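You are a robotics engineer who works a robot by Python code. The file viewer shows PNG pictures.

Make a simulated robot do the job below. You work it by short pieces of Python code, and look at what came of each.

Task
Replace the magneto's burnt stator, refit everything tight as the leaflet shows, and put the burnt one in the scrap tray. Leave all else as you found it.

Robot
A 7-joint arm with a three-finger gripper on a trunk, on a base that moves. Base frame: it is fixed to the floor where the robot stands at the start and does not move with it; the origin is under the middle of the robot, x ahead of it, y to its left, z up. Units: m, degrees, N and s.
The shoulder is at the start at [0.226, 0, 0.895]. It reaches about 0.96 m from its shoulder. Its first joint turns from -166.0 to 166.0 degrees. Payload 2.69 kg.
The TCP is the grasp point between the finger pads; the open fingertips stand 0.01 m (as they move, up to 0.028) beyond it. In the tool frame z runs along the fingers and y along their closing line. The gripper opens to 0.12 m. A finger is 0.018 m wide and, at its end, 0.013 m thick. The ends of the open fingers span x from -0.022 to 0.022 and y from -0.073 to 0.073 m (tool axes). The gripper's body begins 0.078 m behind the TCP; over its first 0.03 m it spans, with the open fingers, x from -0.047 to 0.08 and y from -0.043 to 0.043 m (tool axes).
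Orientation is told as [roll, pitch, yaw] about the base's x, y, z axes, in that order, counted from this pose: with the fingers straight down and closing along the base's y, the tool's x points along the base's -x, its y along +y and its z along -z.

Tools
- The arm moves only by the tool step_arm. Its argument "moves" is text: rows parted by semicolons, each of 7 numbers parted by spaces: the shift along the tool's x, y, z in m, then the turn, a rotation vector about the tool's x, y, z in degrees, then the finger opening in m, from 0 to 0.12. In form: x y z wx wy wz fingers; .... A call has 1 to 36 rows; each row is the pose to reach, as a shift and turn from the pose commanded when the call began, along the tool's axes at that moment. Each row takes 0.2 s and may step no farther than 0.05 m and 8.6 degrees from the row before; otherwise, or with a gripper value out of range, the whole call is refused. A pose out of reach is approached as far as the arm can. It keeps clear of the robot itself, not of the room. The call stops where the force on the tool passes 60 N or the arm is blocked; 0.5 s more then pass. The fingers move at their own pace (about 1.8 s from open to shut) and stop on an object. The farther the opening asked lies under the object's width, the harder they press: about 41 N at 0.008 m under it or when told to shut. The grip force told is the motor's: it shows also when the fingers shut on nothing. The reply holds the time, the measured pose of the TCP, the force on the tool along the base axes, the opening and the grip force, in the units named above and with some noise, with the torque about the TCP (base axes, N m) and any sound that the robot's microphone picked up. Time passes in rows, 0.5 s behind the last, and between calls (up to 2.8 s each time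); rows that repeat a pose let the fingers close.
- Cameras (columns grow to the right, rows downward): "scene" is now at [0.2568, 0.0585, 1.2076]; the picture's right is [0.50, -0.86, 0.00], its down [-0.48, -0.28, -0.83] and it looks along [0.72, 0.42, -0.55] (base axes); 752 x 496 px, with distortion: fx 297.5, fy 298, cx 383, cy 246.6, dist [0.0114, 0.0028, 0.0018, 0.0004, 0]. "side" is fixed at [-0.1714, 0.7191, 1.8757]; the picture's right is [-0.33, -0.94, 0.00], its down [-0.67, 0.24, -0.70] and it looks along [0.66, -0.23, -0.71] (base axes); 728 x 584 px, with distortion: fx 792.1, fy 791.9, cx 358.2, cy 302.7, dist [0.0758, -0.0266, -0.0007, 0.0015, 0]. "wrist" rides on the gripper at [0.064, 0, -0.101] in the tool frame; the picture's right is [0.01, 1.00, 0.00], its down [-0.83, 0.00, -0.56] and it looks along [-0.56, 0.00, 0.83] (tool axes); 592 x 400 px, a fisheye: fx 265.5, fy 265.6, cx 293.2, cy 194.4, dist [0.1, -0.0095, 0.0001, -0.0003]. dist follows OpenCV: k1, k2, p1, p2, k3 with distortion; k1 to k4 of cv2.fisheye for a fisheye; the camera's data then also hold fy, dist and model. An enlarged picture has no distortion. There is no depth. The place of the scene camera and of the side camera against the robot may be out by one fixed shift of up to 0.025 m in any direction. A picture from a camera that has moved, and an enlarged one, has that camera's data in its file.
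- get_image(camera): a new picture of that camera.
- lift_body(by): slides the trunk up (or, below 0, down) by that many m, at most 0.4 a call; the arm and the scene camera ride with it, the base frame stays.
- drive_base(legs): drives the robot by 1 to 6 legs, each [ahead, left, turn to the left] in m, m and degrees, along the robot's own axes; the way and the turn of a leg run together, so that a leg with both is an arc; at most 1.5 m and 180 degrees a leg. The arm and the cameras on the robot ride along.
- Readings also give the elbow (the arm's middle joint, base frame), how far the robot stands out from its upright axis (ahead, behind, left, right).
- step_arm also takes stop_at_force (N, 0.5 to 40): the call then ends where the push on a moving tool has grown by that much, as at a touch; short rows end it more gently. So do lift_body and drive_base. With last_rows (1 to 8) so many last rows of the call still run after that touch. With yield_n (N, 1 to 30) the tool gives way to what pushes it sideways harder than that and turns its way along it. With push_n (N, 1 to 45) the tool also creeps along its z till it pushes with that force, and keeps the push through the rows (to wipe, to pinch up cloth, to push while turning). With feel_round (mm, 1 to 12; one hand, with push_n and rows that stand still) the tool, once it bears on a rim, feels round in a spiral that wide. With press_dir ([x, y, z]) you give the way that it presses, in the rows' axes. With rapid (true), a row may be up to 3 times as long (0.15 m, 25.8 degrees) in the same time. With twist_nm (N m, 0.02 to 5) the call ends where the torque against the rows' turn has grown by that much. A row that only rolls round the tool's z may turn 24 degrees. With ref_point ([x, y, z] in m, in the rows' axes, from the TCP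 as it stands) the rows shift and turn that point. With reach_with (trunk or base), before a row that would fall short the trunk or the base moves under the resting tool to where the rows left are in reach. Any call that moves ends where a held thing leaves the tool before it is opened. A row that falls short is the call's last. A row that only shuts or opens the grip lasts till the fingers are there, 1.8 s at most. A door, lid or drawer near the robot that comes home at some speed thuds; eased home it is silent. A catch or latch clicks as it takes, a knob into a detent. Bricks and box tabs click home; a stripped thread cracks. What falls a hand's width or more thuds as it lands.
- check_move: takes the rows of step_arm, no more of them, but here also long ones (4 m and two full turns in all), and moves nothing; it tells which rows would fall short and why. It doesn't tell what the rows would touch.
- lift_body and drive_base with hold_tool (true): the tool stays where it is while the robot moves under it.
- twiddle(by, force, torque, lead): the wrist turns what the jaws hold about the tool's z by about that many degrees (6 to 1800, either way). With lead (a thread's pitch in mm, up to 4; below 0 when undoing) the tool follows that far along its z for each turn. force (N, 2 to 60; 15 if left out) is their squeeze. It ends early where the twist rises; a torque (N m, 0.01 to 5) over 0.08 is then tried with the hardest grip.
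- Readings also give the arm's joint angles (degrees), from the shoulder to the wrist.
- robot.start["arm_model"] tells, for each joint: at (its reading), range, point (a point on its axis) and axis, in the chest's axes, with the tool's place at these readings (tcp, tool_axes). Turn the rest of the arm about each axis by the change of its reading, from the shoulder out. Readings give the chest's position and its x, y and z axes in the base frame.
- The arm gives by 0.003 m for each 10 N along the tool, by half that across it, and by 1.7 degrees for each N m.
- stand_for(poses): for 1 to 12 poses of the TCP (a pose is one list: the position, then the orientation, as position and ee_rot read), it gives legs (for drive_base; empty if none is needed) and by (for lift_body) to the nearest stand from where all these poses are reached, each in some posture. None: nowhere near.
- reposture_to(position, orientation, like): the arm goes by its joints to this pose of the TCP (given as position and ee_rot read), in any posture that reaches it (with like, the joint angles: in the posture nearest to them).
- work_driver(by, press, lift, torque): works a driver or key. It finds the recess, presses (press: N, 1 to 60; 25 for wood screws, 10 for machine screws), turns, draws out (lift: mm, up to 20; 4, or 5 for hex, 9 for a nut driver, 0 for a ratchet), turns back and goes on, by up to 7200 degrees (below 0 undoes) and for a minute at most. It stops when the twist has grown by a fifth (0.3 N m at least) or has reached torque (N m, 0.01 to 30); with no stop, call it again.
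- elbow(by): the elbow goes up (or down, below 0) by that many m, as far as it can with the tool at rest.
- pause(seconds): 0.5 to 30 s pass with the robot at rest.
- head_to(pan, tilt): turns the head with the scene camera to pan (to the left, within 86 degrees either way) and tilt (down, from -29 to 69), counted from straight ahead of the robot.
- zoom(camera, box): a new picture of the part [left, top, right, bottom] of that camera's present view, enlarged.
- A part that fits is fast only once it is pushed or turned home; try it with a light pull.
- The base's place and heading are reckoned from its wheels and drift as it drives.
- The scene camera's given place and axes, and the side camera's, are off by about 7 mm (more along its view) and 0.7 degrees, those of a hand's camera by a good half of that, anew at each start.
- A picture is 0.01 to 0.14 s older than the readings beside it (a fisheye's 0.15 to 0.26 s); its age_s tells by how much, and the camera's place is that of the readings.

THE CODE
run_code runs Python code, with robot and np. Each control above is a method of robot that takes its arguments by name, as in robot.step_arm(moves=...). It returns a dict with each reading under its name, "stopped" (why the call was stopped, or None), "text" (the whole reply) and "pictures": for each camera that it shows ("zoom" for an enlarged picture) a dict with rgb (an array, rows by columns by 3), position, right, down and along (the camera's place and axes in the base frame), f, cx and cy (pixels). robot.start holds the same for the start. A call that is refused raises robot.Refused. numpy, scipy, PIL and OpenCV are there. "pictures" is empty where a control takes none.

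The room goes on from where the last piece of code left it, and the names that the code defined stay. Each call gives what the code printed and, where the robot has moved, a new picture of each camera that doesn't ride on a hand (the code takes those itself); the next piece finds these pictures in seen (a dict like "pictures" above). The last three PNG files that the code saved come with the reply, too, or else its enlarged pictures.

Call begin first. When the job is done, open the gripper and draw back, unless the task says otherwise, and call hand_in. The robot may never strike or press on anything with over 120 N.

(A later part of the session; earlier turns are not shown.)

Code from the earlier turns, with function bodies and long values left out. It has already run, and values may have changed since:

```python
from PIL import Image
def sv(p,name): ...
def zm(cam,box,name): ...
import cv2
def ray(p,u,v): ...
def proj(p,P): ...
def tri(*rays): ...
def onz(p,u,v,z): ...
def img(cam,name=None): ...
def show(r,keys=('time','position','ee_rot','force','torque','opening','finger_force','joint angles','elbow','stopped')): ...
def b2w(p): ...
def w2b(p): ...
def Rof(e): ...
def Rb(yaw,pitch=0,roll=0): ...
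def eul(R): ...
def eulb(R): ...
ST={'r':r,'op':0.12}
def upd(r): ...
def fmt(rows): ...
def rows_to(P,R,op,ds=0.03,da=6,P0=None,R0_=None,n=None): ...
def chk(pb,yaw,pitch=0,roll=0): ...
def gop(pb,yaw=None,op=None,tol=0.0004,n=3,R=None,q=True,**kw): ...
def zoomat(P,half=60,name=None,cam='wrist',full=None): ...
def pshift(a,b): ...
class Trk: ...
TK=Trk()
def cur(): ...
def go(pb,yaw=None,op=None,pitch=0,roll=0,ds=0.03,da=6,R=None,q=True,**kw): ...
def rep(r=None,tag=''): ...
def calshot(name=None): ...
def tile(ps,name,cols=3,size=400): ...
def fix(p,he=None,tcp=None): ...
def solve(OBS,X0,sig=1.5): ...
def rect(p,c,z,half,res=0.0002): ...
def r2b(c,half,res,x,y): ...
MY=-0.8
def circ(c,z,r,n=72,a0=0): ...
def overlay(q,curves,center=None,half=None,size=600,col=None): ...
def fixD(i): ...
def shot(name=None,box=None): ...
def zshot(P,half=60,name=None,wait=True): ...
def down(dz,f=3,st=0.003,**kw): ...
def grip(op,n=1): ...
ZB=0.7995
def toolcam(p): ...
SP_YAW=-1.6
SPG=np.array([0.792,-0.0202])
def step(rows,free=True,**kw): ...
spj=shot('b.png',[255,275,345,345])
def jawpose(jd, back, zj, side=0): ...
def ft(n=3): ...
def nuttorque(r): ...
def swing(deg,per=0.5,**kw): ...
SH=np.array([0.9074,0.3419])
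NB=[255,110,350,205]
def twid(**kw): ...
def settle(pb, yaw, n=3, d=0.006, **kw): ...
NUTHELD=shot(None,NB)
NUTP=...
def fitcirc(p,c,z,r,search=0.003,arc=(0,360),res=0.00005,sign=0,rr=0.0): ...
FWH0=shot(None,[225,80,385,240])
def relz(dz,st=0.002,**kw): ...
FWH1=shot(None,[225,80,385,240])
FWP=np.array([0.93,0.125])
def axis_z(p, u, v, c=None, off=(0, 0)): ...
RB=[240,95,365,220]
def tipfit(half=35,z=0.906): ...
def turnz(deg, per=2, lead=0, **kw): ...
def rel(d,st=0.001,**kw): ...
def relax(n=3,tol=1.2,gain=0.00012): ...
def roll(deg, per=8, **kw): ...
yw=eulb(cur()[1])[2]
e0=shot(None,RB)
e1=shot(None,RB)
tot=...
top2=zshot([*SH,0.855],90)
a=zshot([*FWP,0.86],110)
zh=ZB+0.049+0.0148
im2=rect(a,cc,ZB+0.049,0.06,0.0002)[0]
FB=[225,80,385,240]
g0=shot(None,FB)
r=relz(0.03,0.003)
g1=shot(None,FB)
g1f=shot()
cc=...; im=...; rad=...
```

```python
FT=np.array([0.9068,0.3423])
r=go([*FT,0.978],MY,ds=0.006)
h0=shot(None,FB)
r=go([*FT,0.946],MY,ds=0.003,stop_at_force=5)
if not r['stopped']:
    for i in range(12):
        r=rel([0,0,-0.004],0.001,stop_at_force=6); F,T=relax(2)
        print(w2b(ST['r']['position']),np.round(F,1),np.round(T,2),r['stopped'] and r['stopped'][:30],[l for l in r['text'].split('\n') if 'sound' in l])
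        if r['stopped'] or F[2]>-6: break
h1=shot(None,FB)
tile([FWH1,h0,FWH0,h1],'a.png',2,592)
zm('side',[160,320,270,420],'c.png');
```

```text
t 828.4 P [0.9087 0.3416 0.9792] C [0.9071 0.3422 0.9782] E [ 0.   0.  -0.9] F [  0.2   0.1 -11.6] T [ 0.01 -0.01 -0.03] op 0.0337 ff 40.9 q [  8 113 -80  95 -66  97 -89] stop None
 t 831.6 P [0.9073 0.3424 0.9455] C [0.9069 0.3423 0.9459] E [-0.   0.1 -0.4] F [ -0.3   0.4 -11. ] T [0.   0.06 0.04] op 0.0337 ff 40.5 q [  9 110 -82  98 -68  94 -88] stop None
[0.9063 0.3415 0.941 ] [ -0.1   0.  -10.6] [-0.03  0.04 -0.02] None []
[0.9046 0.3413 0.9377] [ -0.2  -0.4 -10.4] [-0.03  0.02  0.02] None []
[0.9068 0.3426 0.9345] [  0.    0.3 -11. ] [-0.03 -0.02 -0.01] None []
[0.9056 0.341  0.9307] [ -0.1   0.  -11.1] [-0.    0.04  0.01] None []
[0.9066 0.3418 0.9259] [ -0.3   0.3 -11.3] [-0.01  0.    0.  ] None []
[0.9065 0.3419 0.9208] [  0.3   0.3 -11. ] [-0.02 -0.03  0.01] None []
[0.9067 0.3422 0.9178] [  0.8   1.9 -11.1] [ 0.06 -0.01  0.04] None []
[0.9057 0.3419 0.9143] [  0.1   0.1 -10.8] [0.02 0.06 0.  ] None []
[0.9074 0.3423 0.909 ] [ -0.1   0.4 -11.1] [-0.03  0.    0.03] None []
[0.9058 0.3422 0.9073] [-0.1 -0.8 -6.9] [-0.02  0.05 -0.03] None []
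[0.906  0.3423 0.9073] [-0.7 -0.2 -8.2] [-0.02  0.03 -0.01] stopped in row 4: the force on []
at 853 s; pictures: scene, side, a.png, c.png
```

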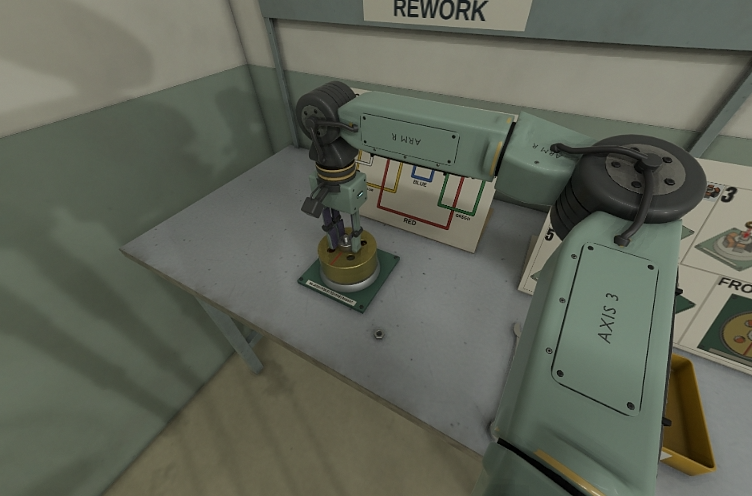

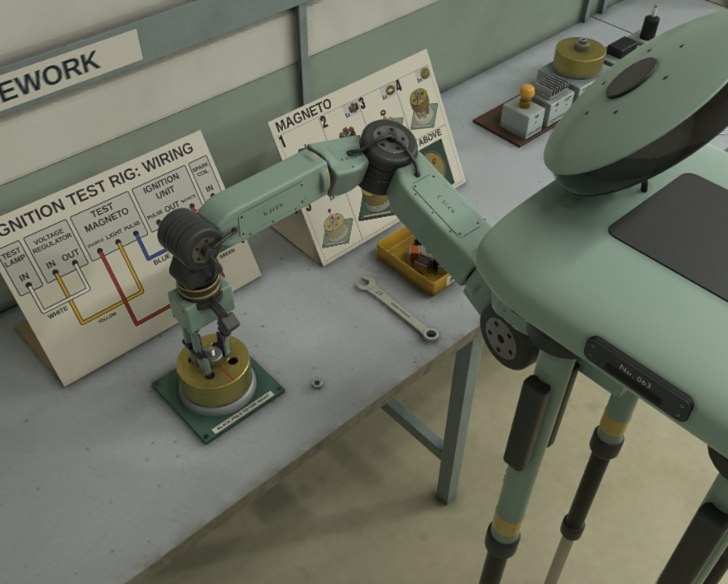

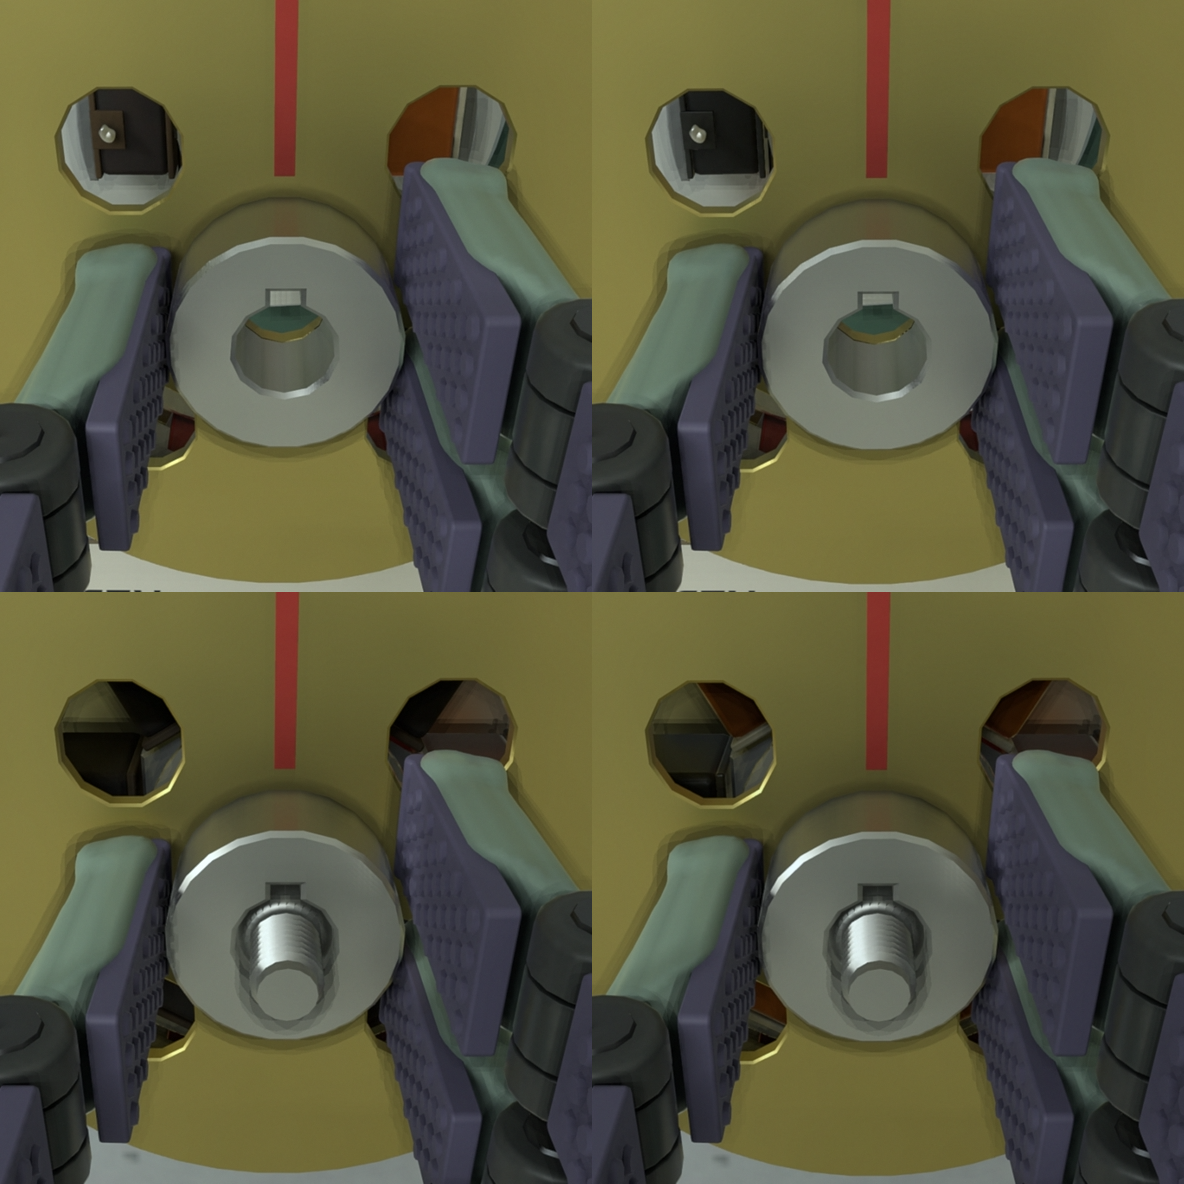

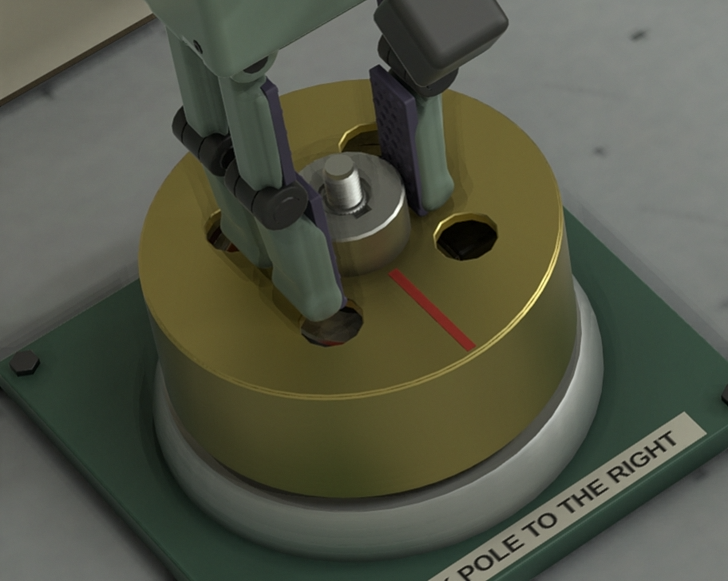

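```python
r=rel([0,0,-0.003],0.001); print(ft(1), [l for l in r['text'].split('\n') if 'sound' in l])
grip(0.048); ST['w']=0
r=upd(robot.pause(seconds=0.5)); TK.reset(r); rep(r)
go([*SH,0.96],MY,ds=0.008)
fw=zm('side',[180,330,250,390],'c.png')
go([*NUTP,0.95],0,op=0.03)
go([*NUTP,0.86],0)
go([*NUTP,0.845],0)
a=zshot([*NUTP,0.807],35)
cc,rad,im=fitcirc(a,NUTP,0.8075,0.0052,rr=0.0004); print(cc,rad)
im2=rect(a,cc,0.8075,0.015,0.00005)[0]; cv2.drawMarker(im2,(300,300),(255,0,0),0,600,1)
tile([a,im,im2],'a.png',3,600)
```

```text
(array([ 2.3916,  1.0437, -3.12  ]), array([ 0.048 , -0.0412,  0.03  ])) []
 t 856.1 P [0.906  0.3423 0.9072] C [0.906  0.3423 0.9072] E [-0.1  0.2 -0.4] F [ 0.4 -0.5  0.1] T [-0.02 -0.01  0.  ] op 0.048 ff 0.1 q [  9 108 -85 100 -72  91 -87] stop None
    ['mean force: [-0.02, -0.41, 0.33]']
 t 858.1 P [0.9076 0.3418 0.9559] C [0.9076 0.3418 0.9579] E [ 0.   0.3 -1. ] F [ 0.4  0.2 -0.8] T [0.02 0.01 0.  ] op 0.048 ff 0.1 q [  9 111 -82  97 -68  96 -88] stop None
 t 859.8 P [0.8004 0.2091 0.9489] C [0.8002 0.2096 0.9493] E [ 0.  -0.5  0.1] F [1.3 1.2 0. ] T [ 0.02 -0.01  0.02] op 0.03 ff 0.1 q [ 32 110 -68 129 -61  94 -78] stop None
 t 860.8 P [0.7992 0.2092 0.8575] C [0.7999 0.2097 0.8592] E [-0.3 -0.2  0.2] F [ 0.3  0.1 -0.1] T [0.   0.   0.04] op 0.03 ff 0.0 q [ 31 106 -81 135 -72  86 -75] stop None
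 t 861.4 P [0.8004 0.2114 0.8466] C [0.8002 0.2103 0.8454] E [-0.3 -0.2  0.2] F [-1.4  0.   0.2] T [ 0.02 -0.03 -0.01] op 0.03 ff 0.0 q [ 30 105 -83 135 -74  85 -75] stop None
[0.8   0.211] 0.005300000000000001
at 862 s; pictures: scene, side, c.png, a.png
```

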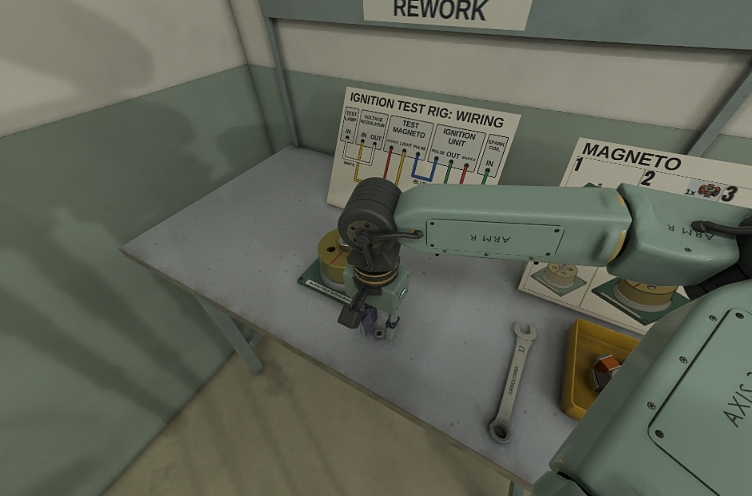

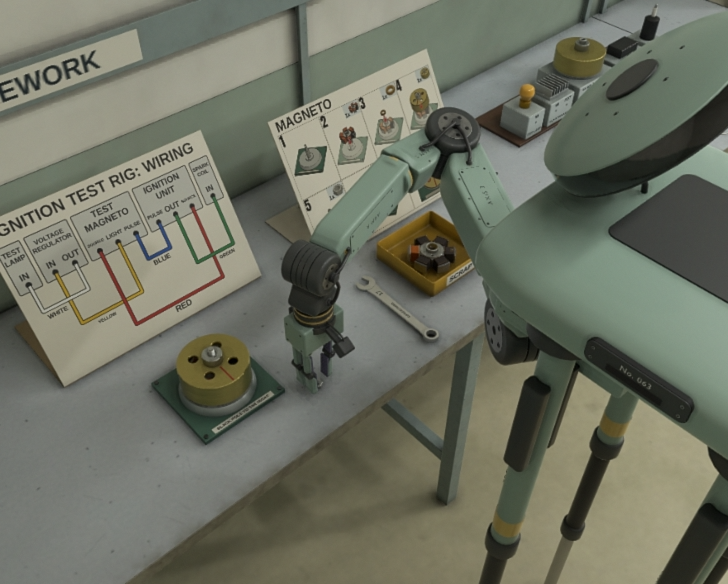

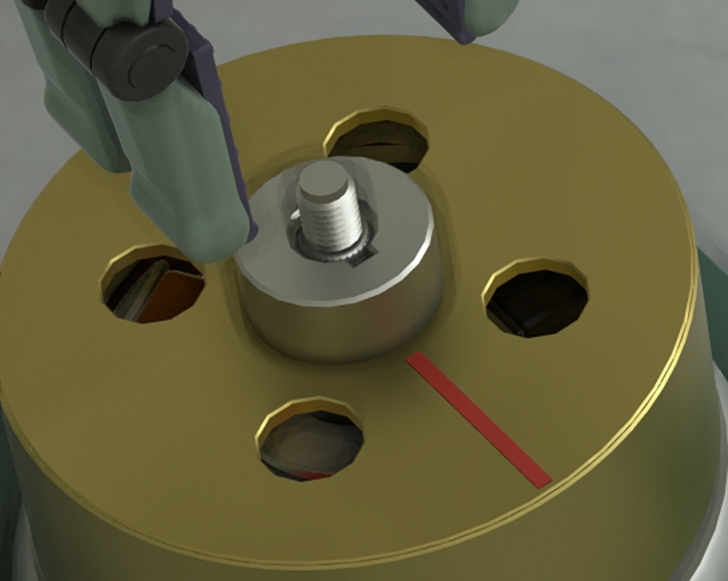

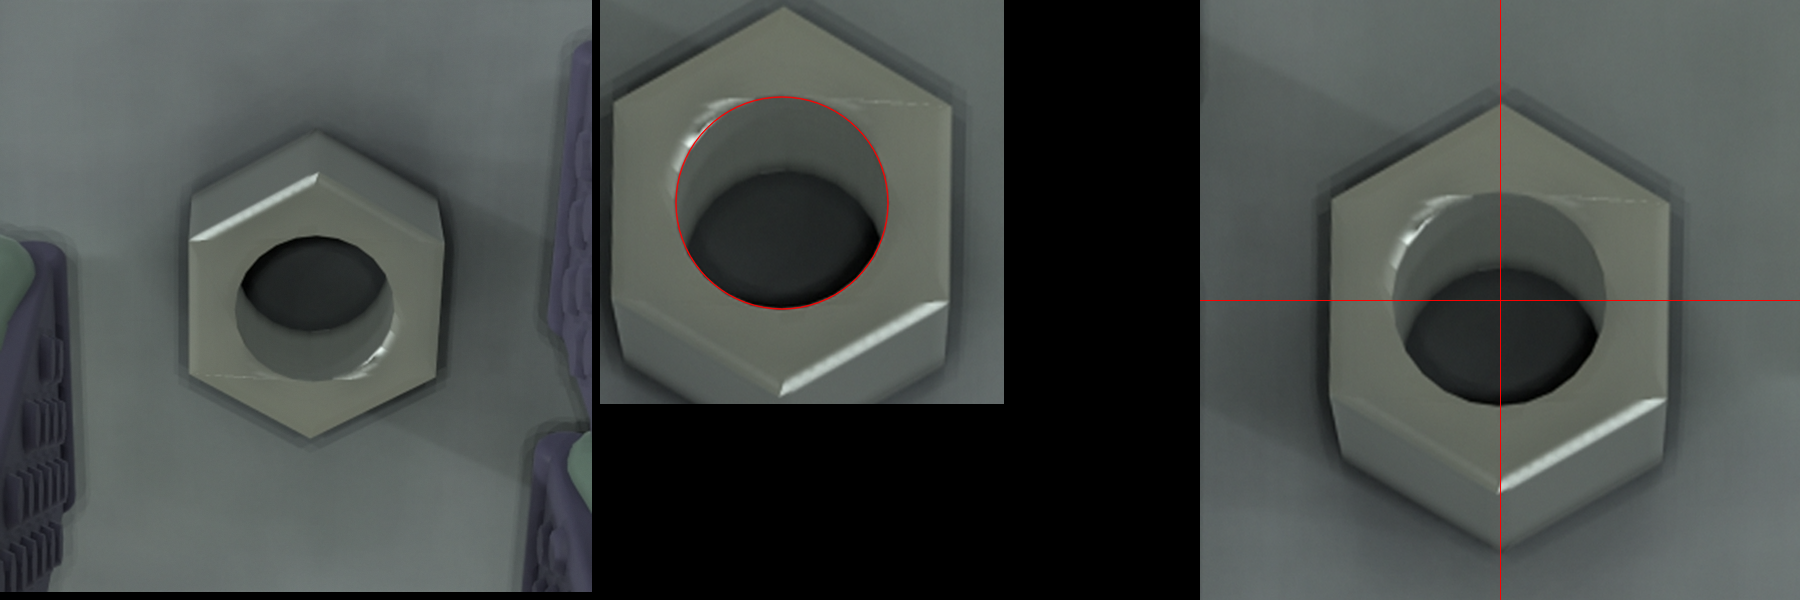

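```python
r=go([cc[0],cc[1],0.8286],-0.2,ds=0.002,op=0.026,stop_at_force=3)
r=grip(0.0); rep(r); print(ft(1))
k0=shot(None,NB)
go([cc[0],cc[1],0.86],0,ds=0.008)
go([cc[0],cc[1],0.97],0)
NYW=64
SH2=np.array([0.9073,0.3423])
go([*SH2,0.97],NYW)
settle([*SH2,0.945],NYW,2,ds=0.008); rep()
k1=shot(None,NB)
Pc=w2b(cur()[0])
cn,rad,im=fitcirc(k1,Pc[:2],Pc[2]-0.0291+0.008,0.0053,rr=0.0001); print('nut',cn-Pc[:2],rad,Pc)
ch,rad,im2=fitcirc(k1,SH2,0.8925,0.0167,rr=0.0001,arc=(NYW+180-80,NYW+180+80),search=0.002); print('hub',ch,rad)
tile([NUTHELD,k0,k1,im,im2],'a.png',3,592)
```

```text
t 864.0 P [0.8002 0.211  0.8282] C [0.8    0.211  0.8285] E [ 0.2 -0.1 -0.4] F [ 0.2 -0.4  0.5] T [-0.03  0.02  0.  ] op 0.0259 ff 0.1 q [ 30 104 -85 136 -77  83 -74] stop None
 t 864.9 P [0.8006 0.2109 0.8277] C [0.8001 0.211  0.8283] E [ 0.2 -0.1 -0.4] F [-0.7 -0.7  0.1] T [ 0.01 -0.01 -0.03] op 0.0173 ff 41.0 q [ 30 104 -85 136 -77  83 -74] stop None
    ['mean force: [0.24, -0.17, 0.82]']
(array([-0.0588, -0.1704,  0.22  ]), array([ 0.0017, -0.0223,  0.01  ]))
 t 867.1 P [0.7995 0.2103 0.8592] C [0.7999 0.2109 0.8598] E [ 0.2 -0.1 -0.4] F [-0.5  0.3 -0.5] T [-0.01  0.   -0.01] op 0.0173 ff 40.8 q [ 31 106 -80 135 -72  86 -75] stop None
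 t 868.4 P [0.7998 0.2106 0.9707] C [0.7999 0.2109 0.9701] E [ 0.   0.1 -0.1] F [ 0.2 -0.7 -0.1] T [-0.02  0.01 -0.02] op 0.0173 ff 40.6 q [ 31 112 -65 127 -58  95 -78] stop None
 t 871.0 P [0.9078 0.3428 0.9688] C [0.9074 0.3425 0.9697] E [-0.2  0.1 64. ] F [-0.  -0.6 -0.3] T [ 0.03 -0.01 -0.01] op 0.0173 ff 41.0 q [   6  104  -74   95  -74  105 -151] stop None
 t 873.9 P [0.9071 0.3424 0.9448] C [0.9073 0.3423 0.945 ] E [-0.2 -0.  63.9] F [ 0.1  0.6 -0.3] T [-0.01  0.03  0.03] op 0.0173 ff 41.1 q [   7  102  -75   98  -76  103 -150] stop None
nut [0.0002 0.0005] 0.0053 [0.9073 0.3423 0.945 ]
hub [0.9075 0.3425] 0.0168
at 874 s; pictures: scene, side, a.png
```

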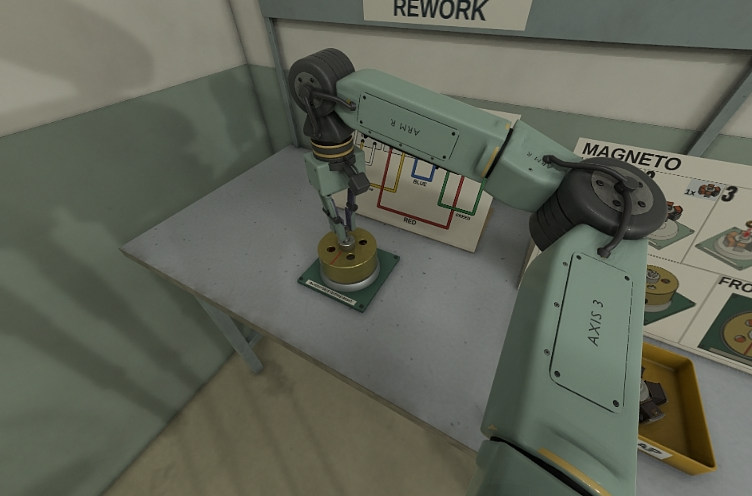

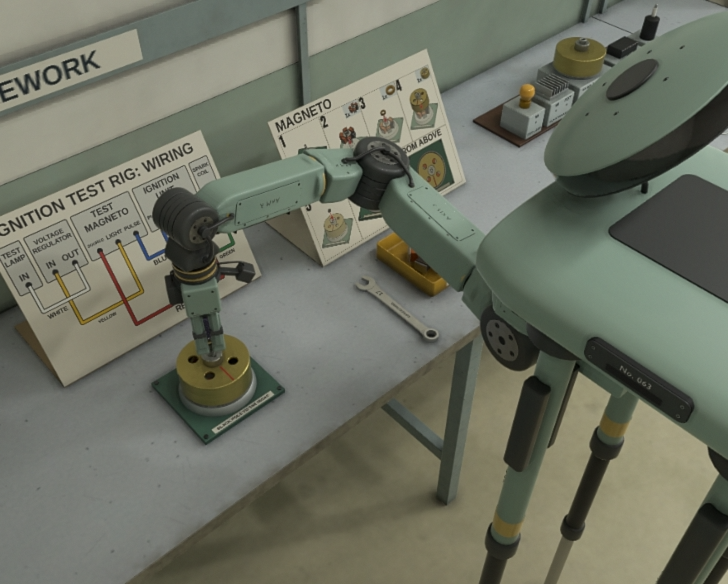

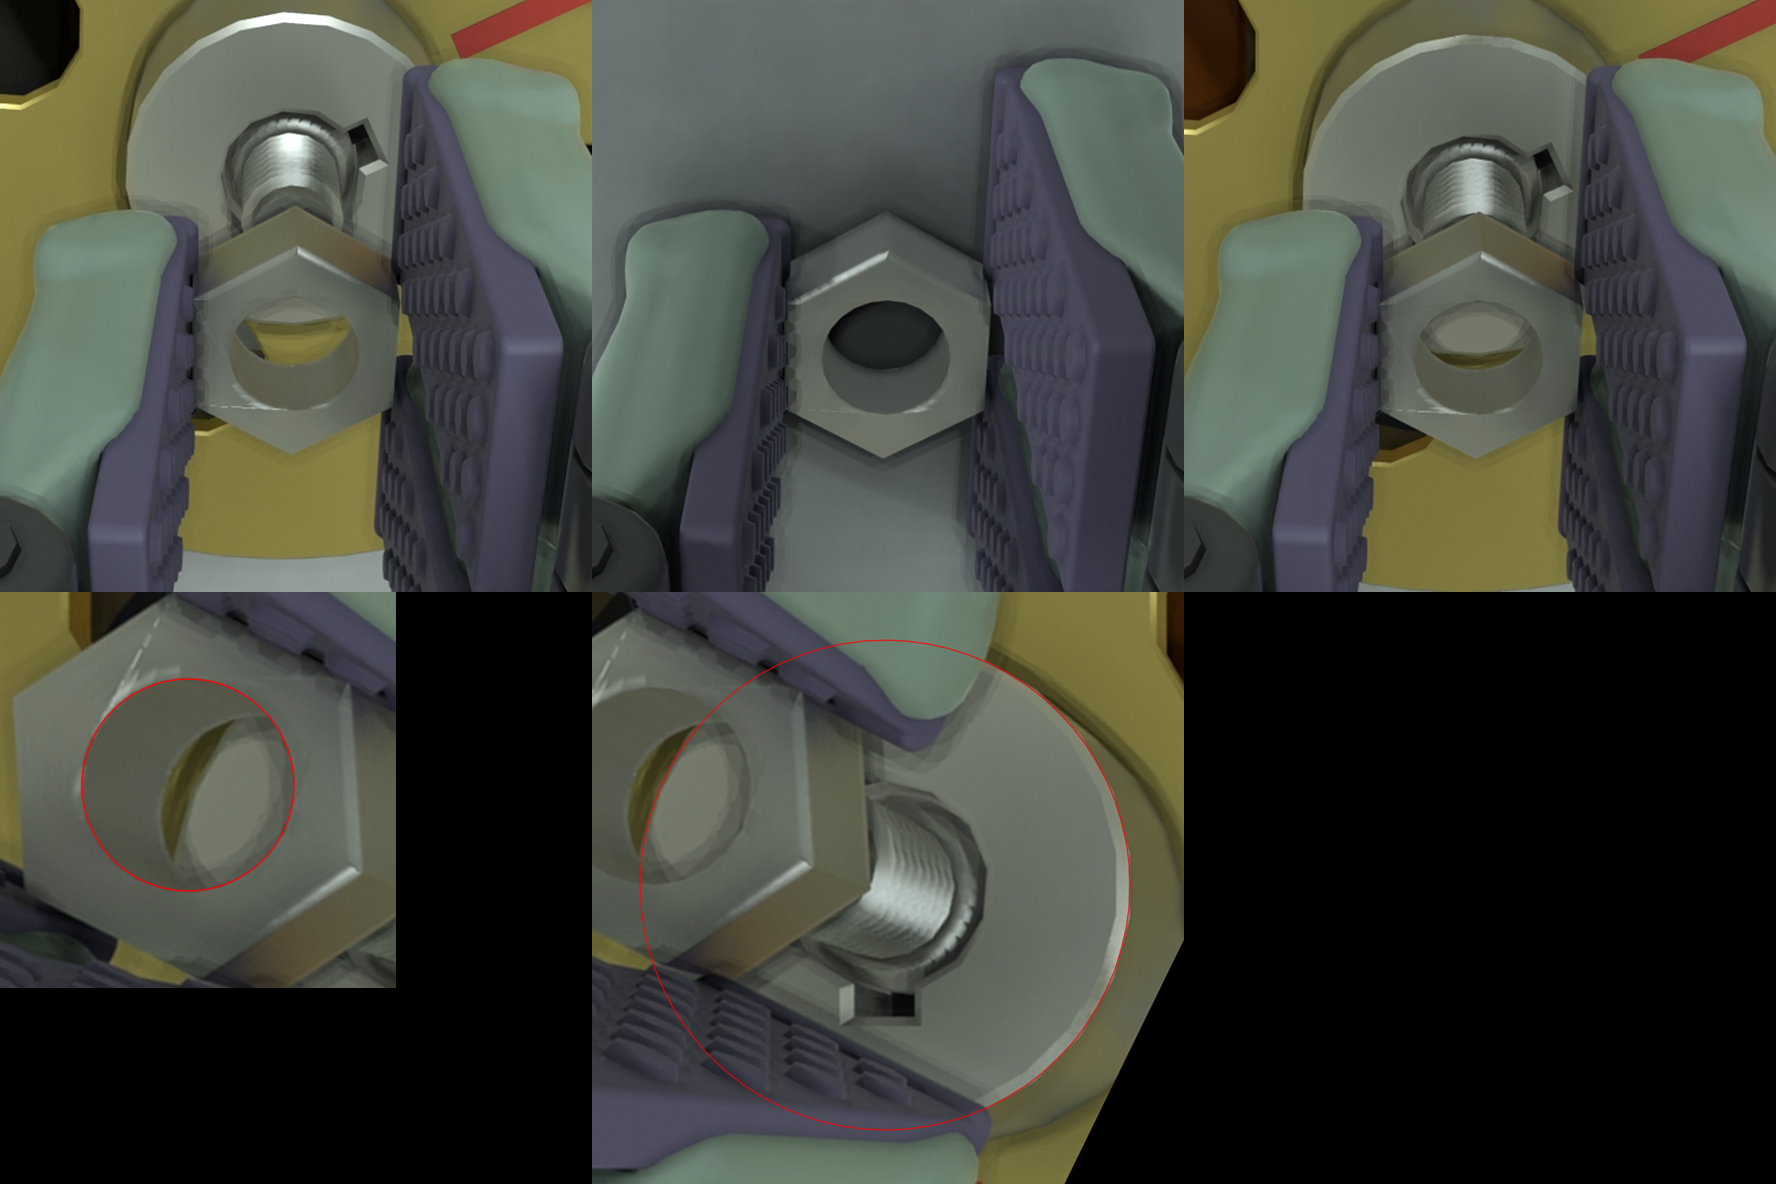

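```python
r=go([0.9073,0.3420,0.921],NYW,ds=0.0007,stop_at_force=3)
print(relax(2,1.0))
k2=shot(None,NB)
z0=w2b(ST['r']['position'])[2]
if z0<0.931:
    for i in range(3):
        r=roll(96,8,push_n=4,twist_nm=0.2); rep(r)
        if r['stopped']: break
    print(ft(2))
k3=shot(None,NB)
tile([k2,k3],'a.png',2,592)
zm('scene',[325,220,375,262],'c.png');
```

```text
t 880.8 P [0.9072 0.3426 0.9262] C [0.9072 0.3426 0.9262] E [-0.3  0.  63.9] F [-0.8  0.3  0.1] T [-0.04 -0.07  0.04] op 0.0173 ff 40.7 q [   7  101  -76   99  -77  102 -150] stop stopped in row 29: the force on the tool changed by as much as was asked; the commanded pose now lies on the row's line, as far along as the tool got
    ["stopped in row 29: the force on the tool changed by as much as was asked; the commanded pose now lies on the row's line, as far along as the tool got"]
(array([-0.6602,  0.129 , -0.26  ]), array([-0.0189, -0.0463,  0.01  ]))
 t 884.6 P [0.9065 0.3427 0.926 ] C [0.9065 0.3427 0.926 ] E [ -0.2   0.  -31.6] F [-0.1 -3.   4.9] T [-0.03 -0.03  0.01] op 0.0173 ff 40.9 q [  8 108 -83  99 -71  94 -56] stop None
 t 887.4 P [0.9077 0.3423 0.9257] C [0.9077 0.3423 0.9257] E [  -0.3    0.1 -128. ] F [0.5 1.  4.6] T [-0.04  0.04  0.  ] op 0.0173 ff 40.3 q [  9 119 -92  99 -62  84  36] stop None
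 t 890.3 P [0.9083 0.3429 0.9266] C [0.9083 0.3429 0.9266] E [ -0.1  -0.2 135.8] F [ 1.2 -2.6  6. ] T [0.02 0.01 0.02] op 0.0173 ff 41.0 q [  9 125 -98  99 -56  78 128] stop None
(array([ 1.1445, -2.449 ,  5.7   ]), array([ 0.0259, -0.016 ,  0.02  ]))
at 892 s; pictures: scene, side, a.png, c.png
```

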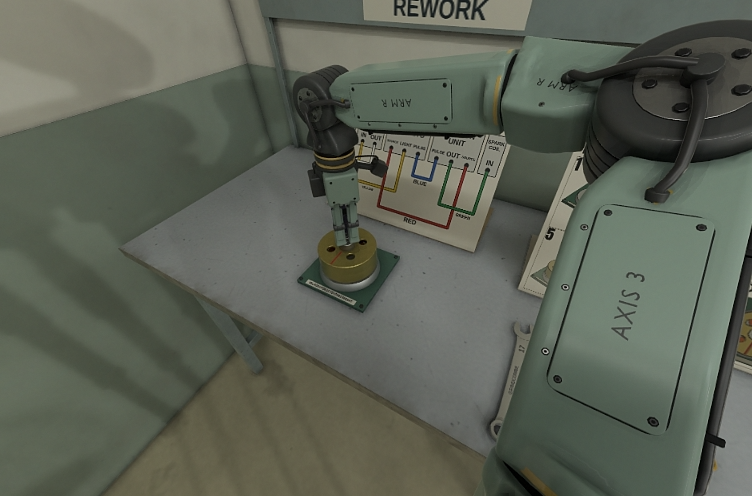

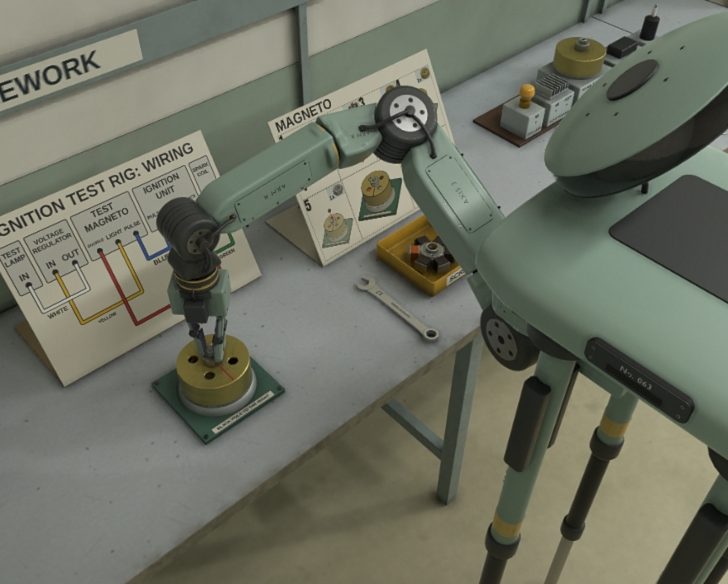

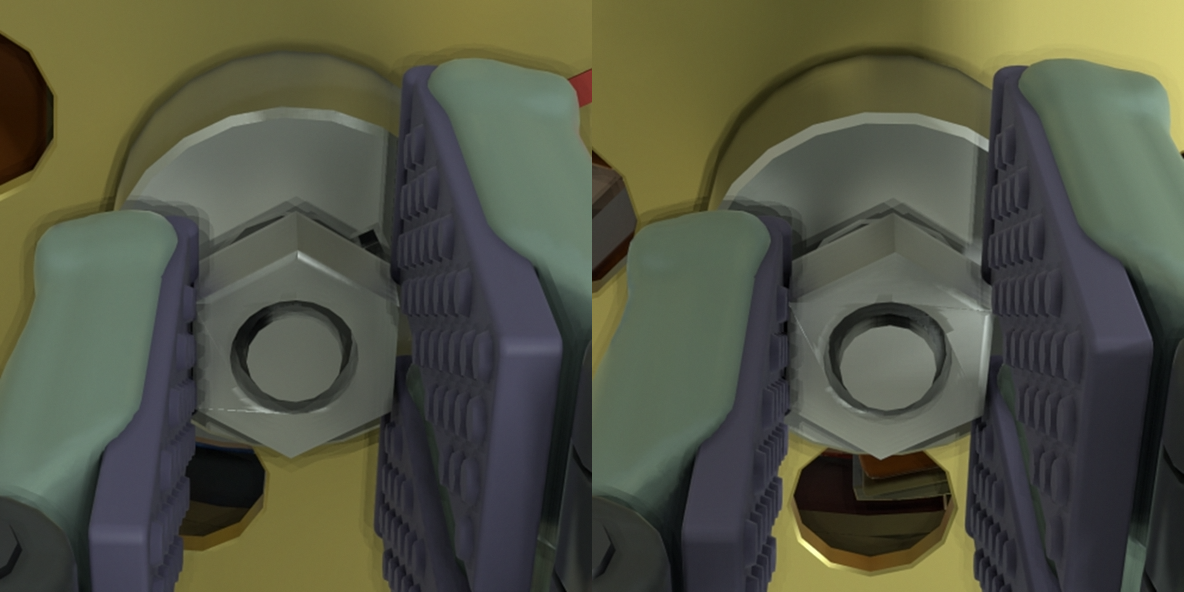

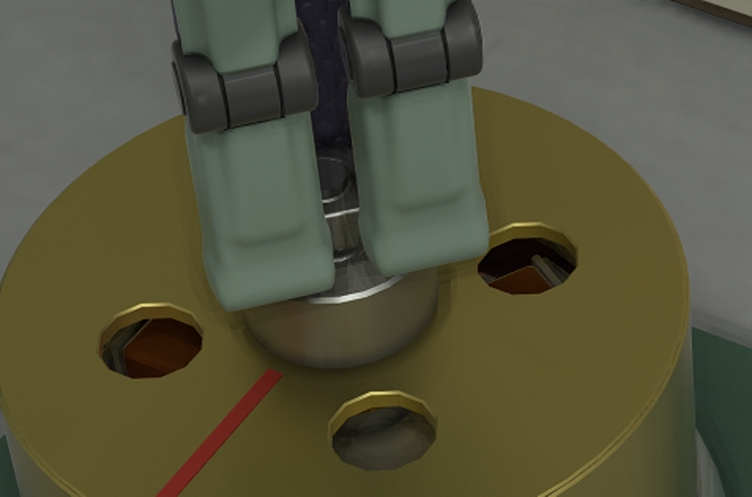

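```python
relax(2,1.2)
for i in range(5):
    r=rel([0,0,0.001],0.0005); F,T=ft(1); print(w2b(ST['r']['position']),F)
    if F[2]<-3: break
if F[2]<-3:
    r=rel([0,0,F[2]*0.0003],0.0005); print(ft(1))
    grip(0.025); rel([0,0,0.0013],0.001)
    r=twid(by=1200,force=15,lead=1.5)
k4=shot(None,NB)
tile([k3,k4],'a.png',2,592)
zm('side',[180,330,250,390],'c.png');
```

```text
[0.9083 0.343  0.9266] [0.3493 0.8295 3.2   ]
[0.9083 0.343  0.9266] [-0.2535 -0.6742  0.12  ]
[0.9083 0.343  0.9266] [-0.7847 -0.4142 -3.31  ]
(array([ 0.7039, -3.4626, -0.92  ]), array([-0.0391, -0.0164,  0.    ]))
 t 973.7 P [0.9063 0.3415 0.923 ] C [0.9063 0.3415 0.923 ] E [ -0.7   0.1 -20.9] F [-0.4 -0.4  0.3] T [-0.01  0.04  0.  ] op 0.0272 ff 0.0 q [  7 102 -78  99 -76 100 -65] stop it turns too hard, or the strokes slip, at about 0.44 N m
    ['mean force: [-0.14, -0.11, -0.2]', 'fingers rolled: 801.0', 'strokes: 9', 'stopped: it turns too hard, or the strokes slip, at about 0.44 N m']
at 974 s; pictures: scene, side, a.png, c.png
```

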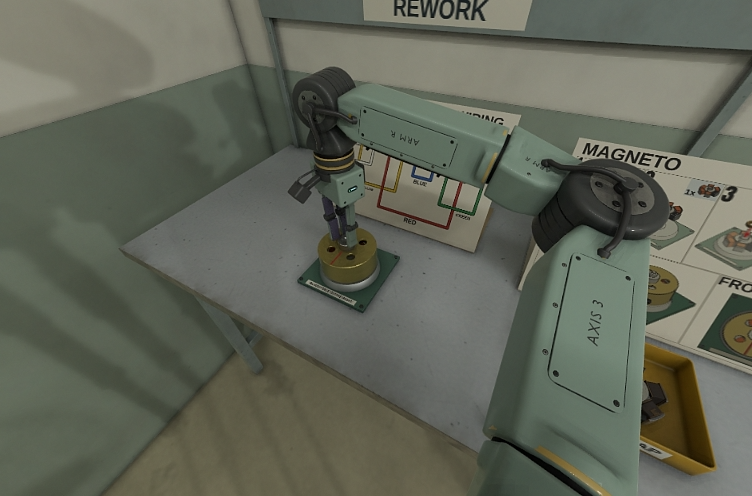

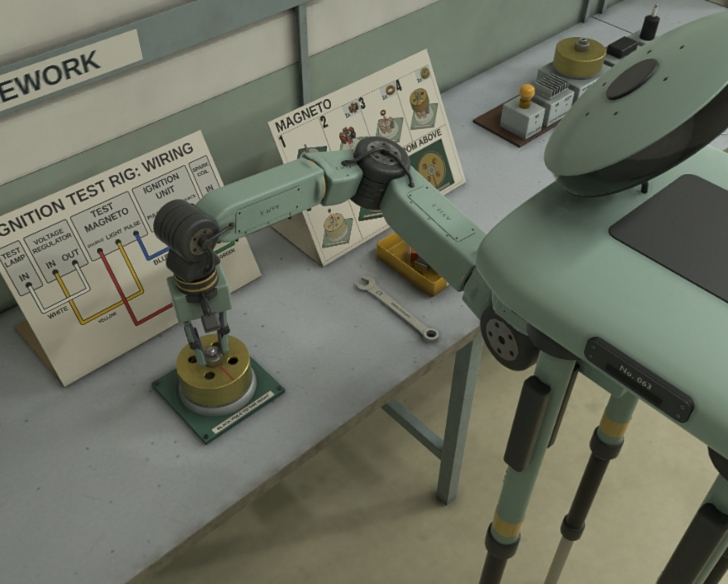

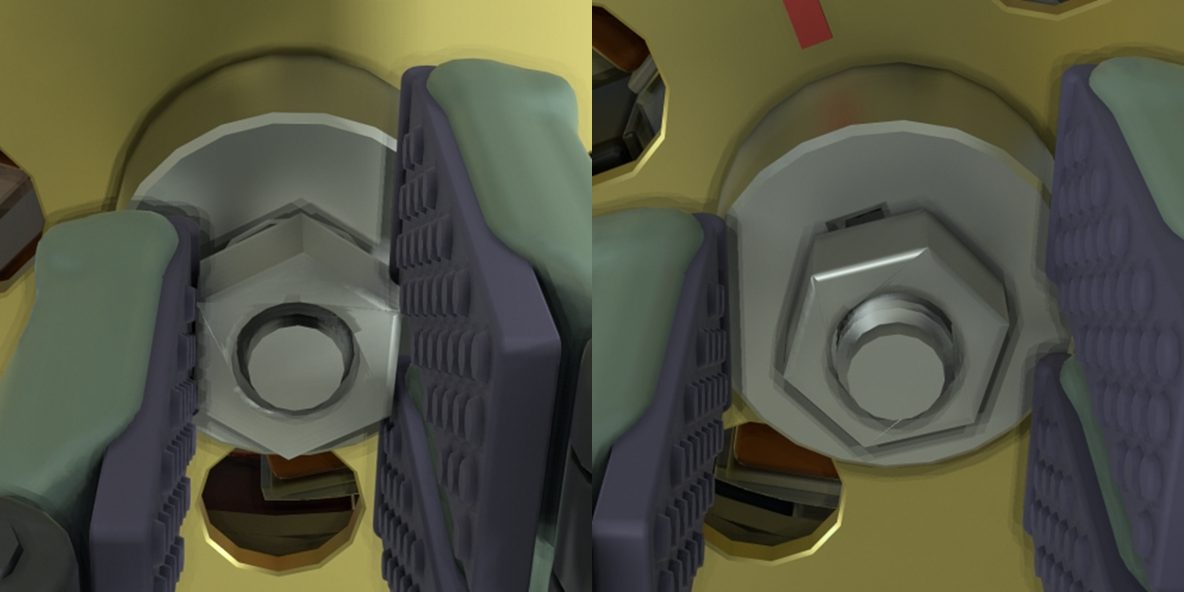

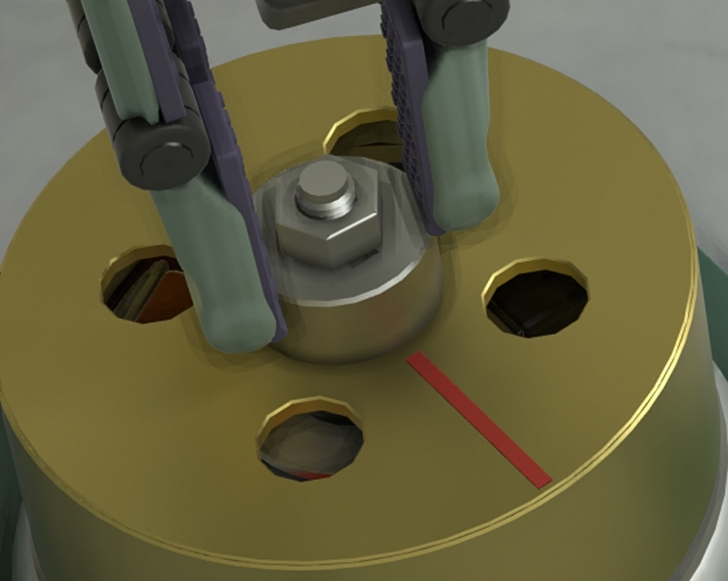

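```python
p=w2b(cur()[0]); go([p[0],p[1],0.945],ds=0.005)
go([*SH,0.945],0,op=0.04)
a=zshot([*SH,0.90],40)
def hexfit(p,c,z,search=0.002):
    res=0.00005; im,U,V=rect(p,c,z,0.014,res); f=cv2.GaussianBlur(cv2.cvtColor(im,cv2.COLOR_RGB2GRAY).astype(np.float32),(0,0),1.5)
    return im
im=hexfit(a,SH,0.9013)
Image.fromarray(cv2.resize(im,None,fx=1.5,fy=1.5)).save('a.png'); print(im.shape)
go([0.85,0.15,0.96],0)
r=upd(robot.lift_body(by=-0.085,hold_tool=True)); TK.reset(r); rep(r); print(r['chest position'])
go([SPG[0]+0.005,SPG[1]+0.02,0.92],SP_YAW,op=0.042)
go([SPG[0],SPG[1],0.87],SP_YAW)
r=go([SPG[0],SPG[1],0.842],SP_YAW,ds=0.015); print(w2b(r['elbow']))
b=shot()
im=rect(b,[0.84,-0.0215],0.806,0.12,0.0003)[0]; Image.fromarray(im).save('b.png')
```

```text
t 975.6 P [0.907  0.3415 0.9456] C [0.9066 0.3415 0.9453] E [ -0.7   0.1 -20.9] F [-0.5  0.  -0.1] T [0.   0.   0.01] op 0.0272 ff 0.1 q [  7 104 -77  97 -74 102 -66] stop None
 t 976.8 P [0.909  0.3409 0.9461] C [0.908  0.3416 0.9454] E [-0.1  0.3  0.2] F [ 0.2 -0.5 -0.2] T [-0.02 -0.    0.  ] op 0.0399 ff 0.0 q [  7 104 -77  97 -74 101 -87] stop None
(560, 560, 3)
 t 979.1 P [0.8507 0.1504 0.9573] C [0.8504 0.1501 0.9589] E [-0.   0.2  0.2] F [1.  0.6 0.2] T [ 0.01 -0.    0.05] op 0.0399 ff 0.1 q [ 40 104 -65 126 -63 101 -89] stop None
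 t 981.0 P [0.8497 0.1503 0.9596] C [0.8497 0.1503 0.9596] E [-0.1  0.3  0.1] F [0.2 0.7 0.2] T [ 0.01 -0.    0.03] op 0.0399 ff 0.0 q [ 39 110 -57 117 -55 107 -90] stop None
[0.4117, 0.1677, 0.9267]
 t 982.7 P [0.796  0.0003 0.9197] C [0.7965 0.0001 0.9196] E [ 0.2 -0.4 -1.6] F [0.4 0.2 0.4] T [-0.02 -0.01 -0.02] op 0.0421 ff 0.1 q [  75  106  -50  135  -50  103 -107] stop None
 t 983.5 P [ 0.7923 -0.0197  0.8696] C [ 0.7922 -0.02    0.8698] E [ 0.2 -0.3 -1.7] F [ 0.3 -0.8  0.1] T [-0.04  0.02  0.01] op 0.0421 ff 0.1 q [  81  104  -56  141  -55   98 -111] stop None
 t 984.3 P [ 0.7929 -0.0204  0.8413] C [ 0.7922 -0.0203  0.8418] E [-0.1  0.2 -1.6] F [-0.3 -0.3  0.3] T [ 0.02  0.   -0.03] op 0.0421 ff 0.1 q [  81  103  -61  144  -59   96 -110] stop None
[ 0.6309 -0.3385  1.0187]
at 985 s; pictures: scene, side, a.png, b.png
```

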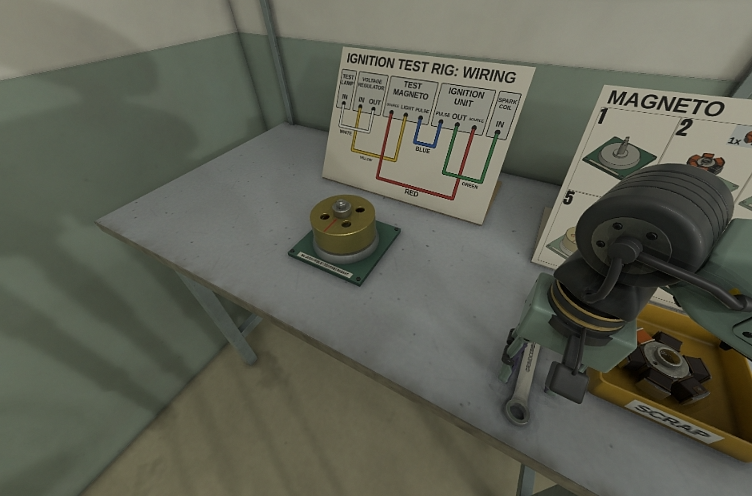

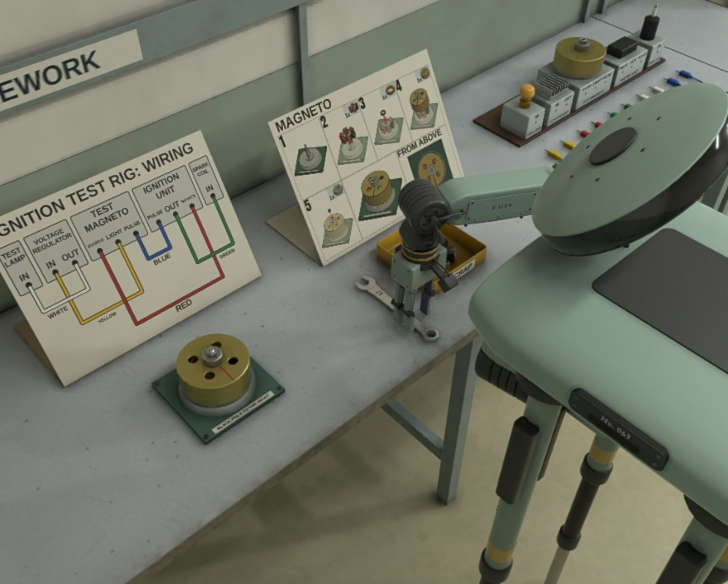

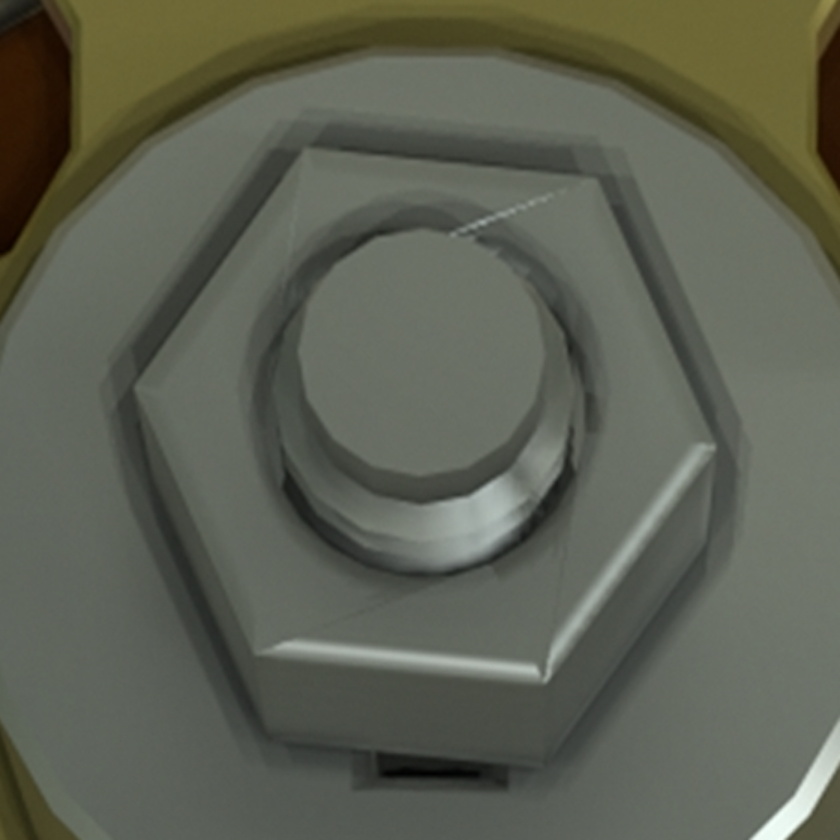

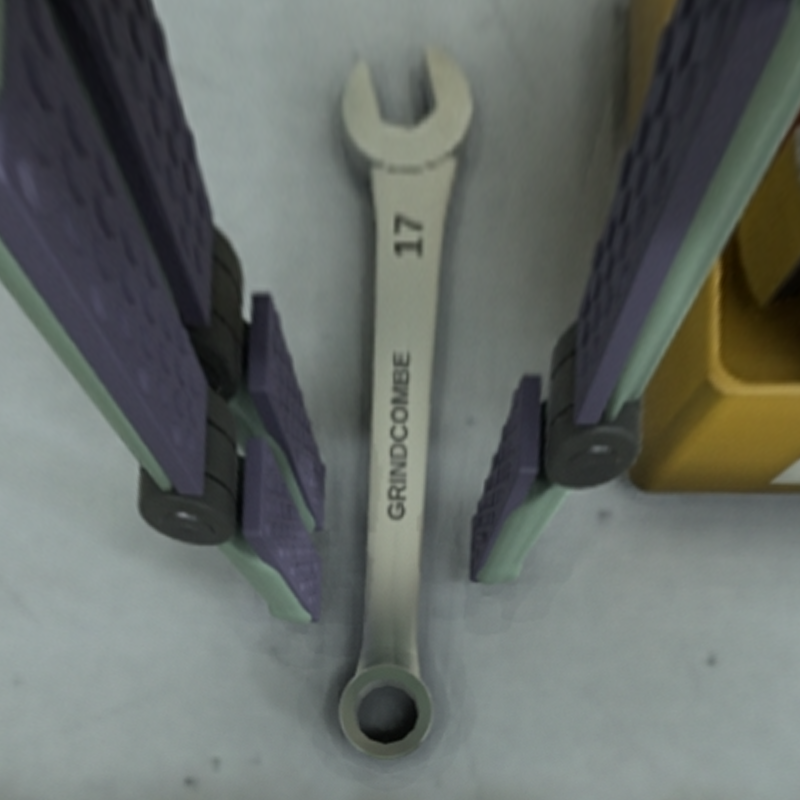

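```python
grip(0.03)
go([SPG[0]-0.0005,SPG[1]+0.0003,0.8287],SP_YAW,ds=0.003,stop_at_force=4)
r=grip(0.0); rep(r); ft(1); ST['w']=1.2
go([SPG[0],SPG[1],0.86],SP_YAW,ds=0.008)
spj2=shot(None,[255,275,345,345])
go([0.80,-0.02,0.96],SP_YAW)
JAW=np.array([-0.1404,0.0008,0.0292]); JD=24.0
P,y=jawpose(JD,0.035,0.93); go(P,y)
P,y=jawpose(JD,0.035,0.905); go(P,y,ds=0.01)
P,y=jawpose(JD,0.023,0.898); r=go(P,y,ds=0.005); print(w2b(r['elbow']))
a=shot(None,[255,270,345,345])
cv_=[circ(SH,0.8932,0.0098,6,JD),circ(SH,0.9013,0.0098,6,JD),circ(SH,0.9063,0.004)]
tile([spj,spj2,overlay(a,cv_)],'a.png',3,592)
zm('scene',[315,185,375,235],'b.png');
```

```text
t 986.9 P [ 0.7924 -0.0197  0.8292] C [ 0.7917 -0.0199  0.8288] E [-0.1  0.1 -1.6] F [-0.5 -1.   1. ] T [-0.    0.04 -0.04] op 0.0299 ff 0.1 q [  81  102  -63  145  -61   95 -110] stop None
 t 987.8 P [ 0.7924 -0.0196  0.8292] C [ 0.7917 -0.0199  0.8288] E [-0.1  0.1 -1.6] F [0.2 0.3 0.5] T [0.   0.01 0.02] op 0.0171 ff 40.9 q [  81  102  -63  145  -61   95 -110] stop None
    ['mean force: [0.27, 0.4, -0.05]']
 t 989.6 P [ 0.7916 -0.0184  0.8609] C [ 0.7919 -0.0198  0.8602] E [-0.1  0.2 -1.6] F [ 0.5 -0.6 -1. ] T [-0.    0.1   0.01] op 0.0171 ff 41.1 q [  81  104  -58  142  -56   98 -111] stop None
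 t 991.3 P [ 0.8007 -0.0193  0.9602] C [ 0.8002 -0.0198  0.96  ] E [-0.1  0.2 -1.6] F [-0.7 -0.4 -0.7] T [-0.    0.04 -0.01] op 0.0171 ff 40.4 q [  79  111  -47  129  -45  106 -114] stop None
 t 994.2 P [0.7364 0.3047 0.9602] C [0.7367 0.3048 0.9596] E [-0.2  0.   8.9] F [-0.2 -0.2 -0.5] T [0.   0.09 0.01] op 0.0171 ff 41.1 q [ 10 117 -62 114 -53 102 -74] stop None
 t 995.3 P [0.7383 0.3053 0.9333] C [0.7373 0.305  0.9339] E [ 0.1 -0.1  9. ] F [-1.4 -0.7 -1.5] T [-0.04  0.07 -0.02] op 0.0171 ff 40.7 q [ 10 115 -64 117 -56  99 -73] stop None
 t 996.3 P [0.7473 0.3091 0.9267] C [0.7477 0.3096 0.9271] E [0.1 0.  9. ] F [ 0.6  0.5 -0.4] T [-0.01  0.07  0.04] op 0.0171 ff 40.9 q [ 10 114 -65 116 -57  99 -74] stop None
[ 0.8666 -0.0224  1.0847]
at 997 s; pictures: scene, side, a.png, b.png
```

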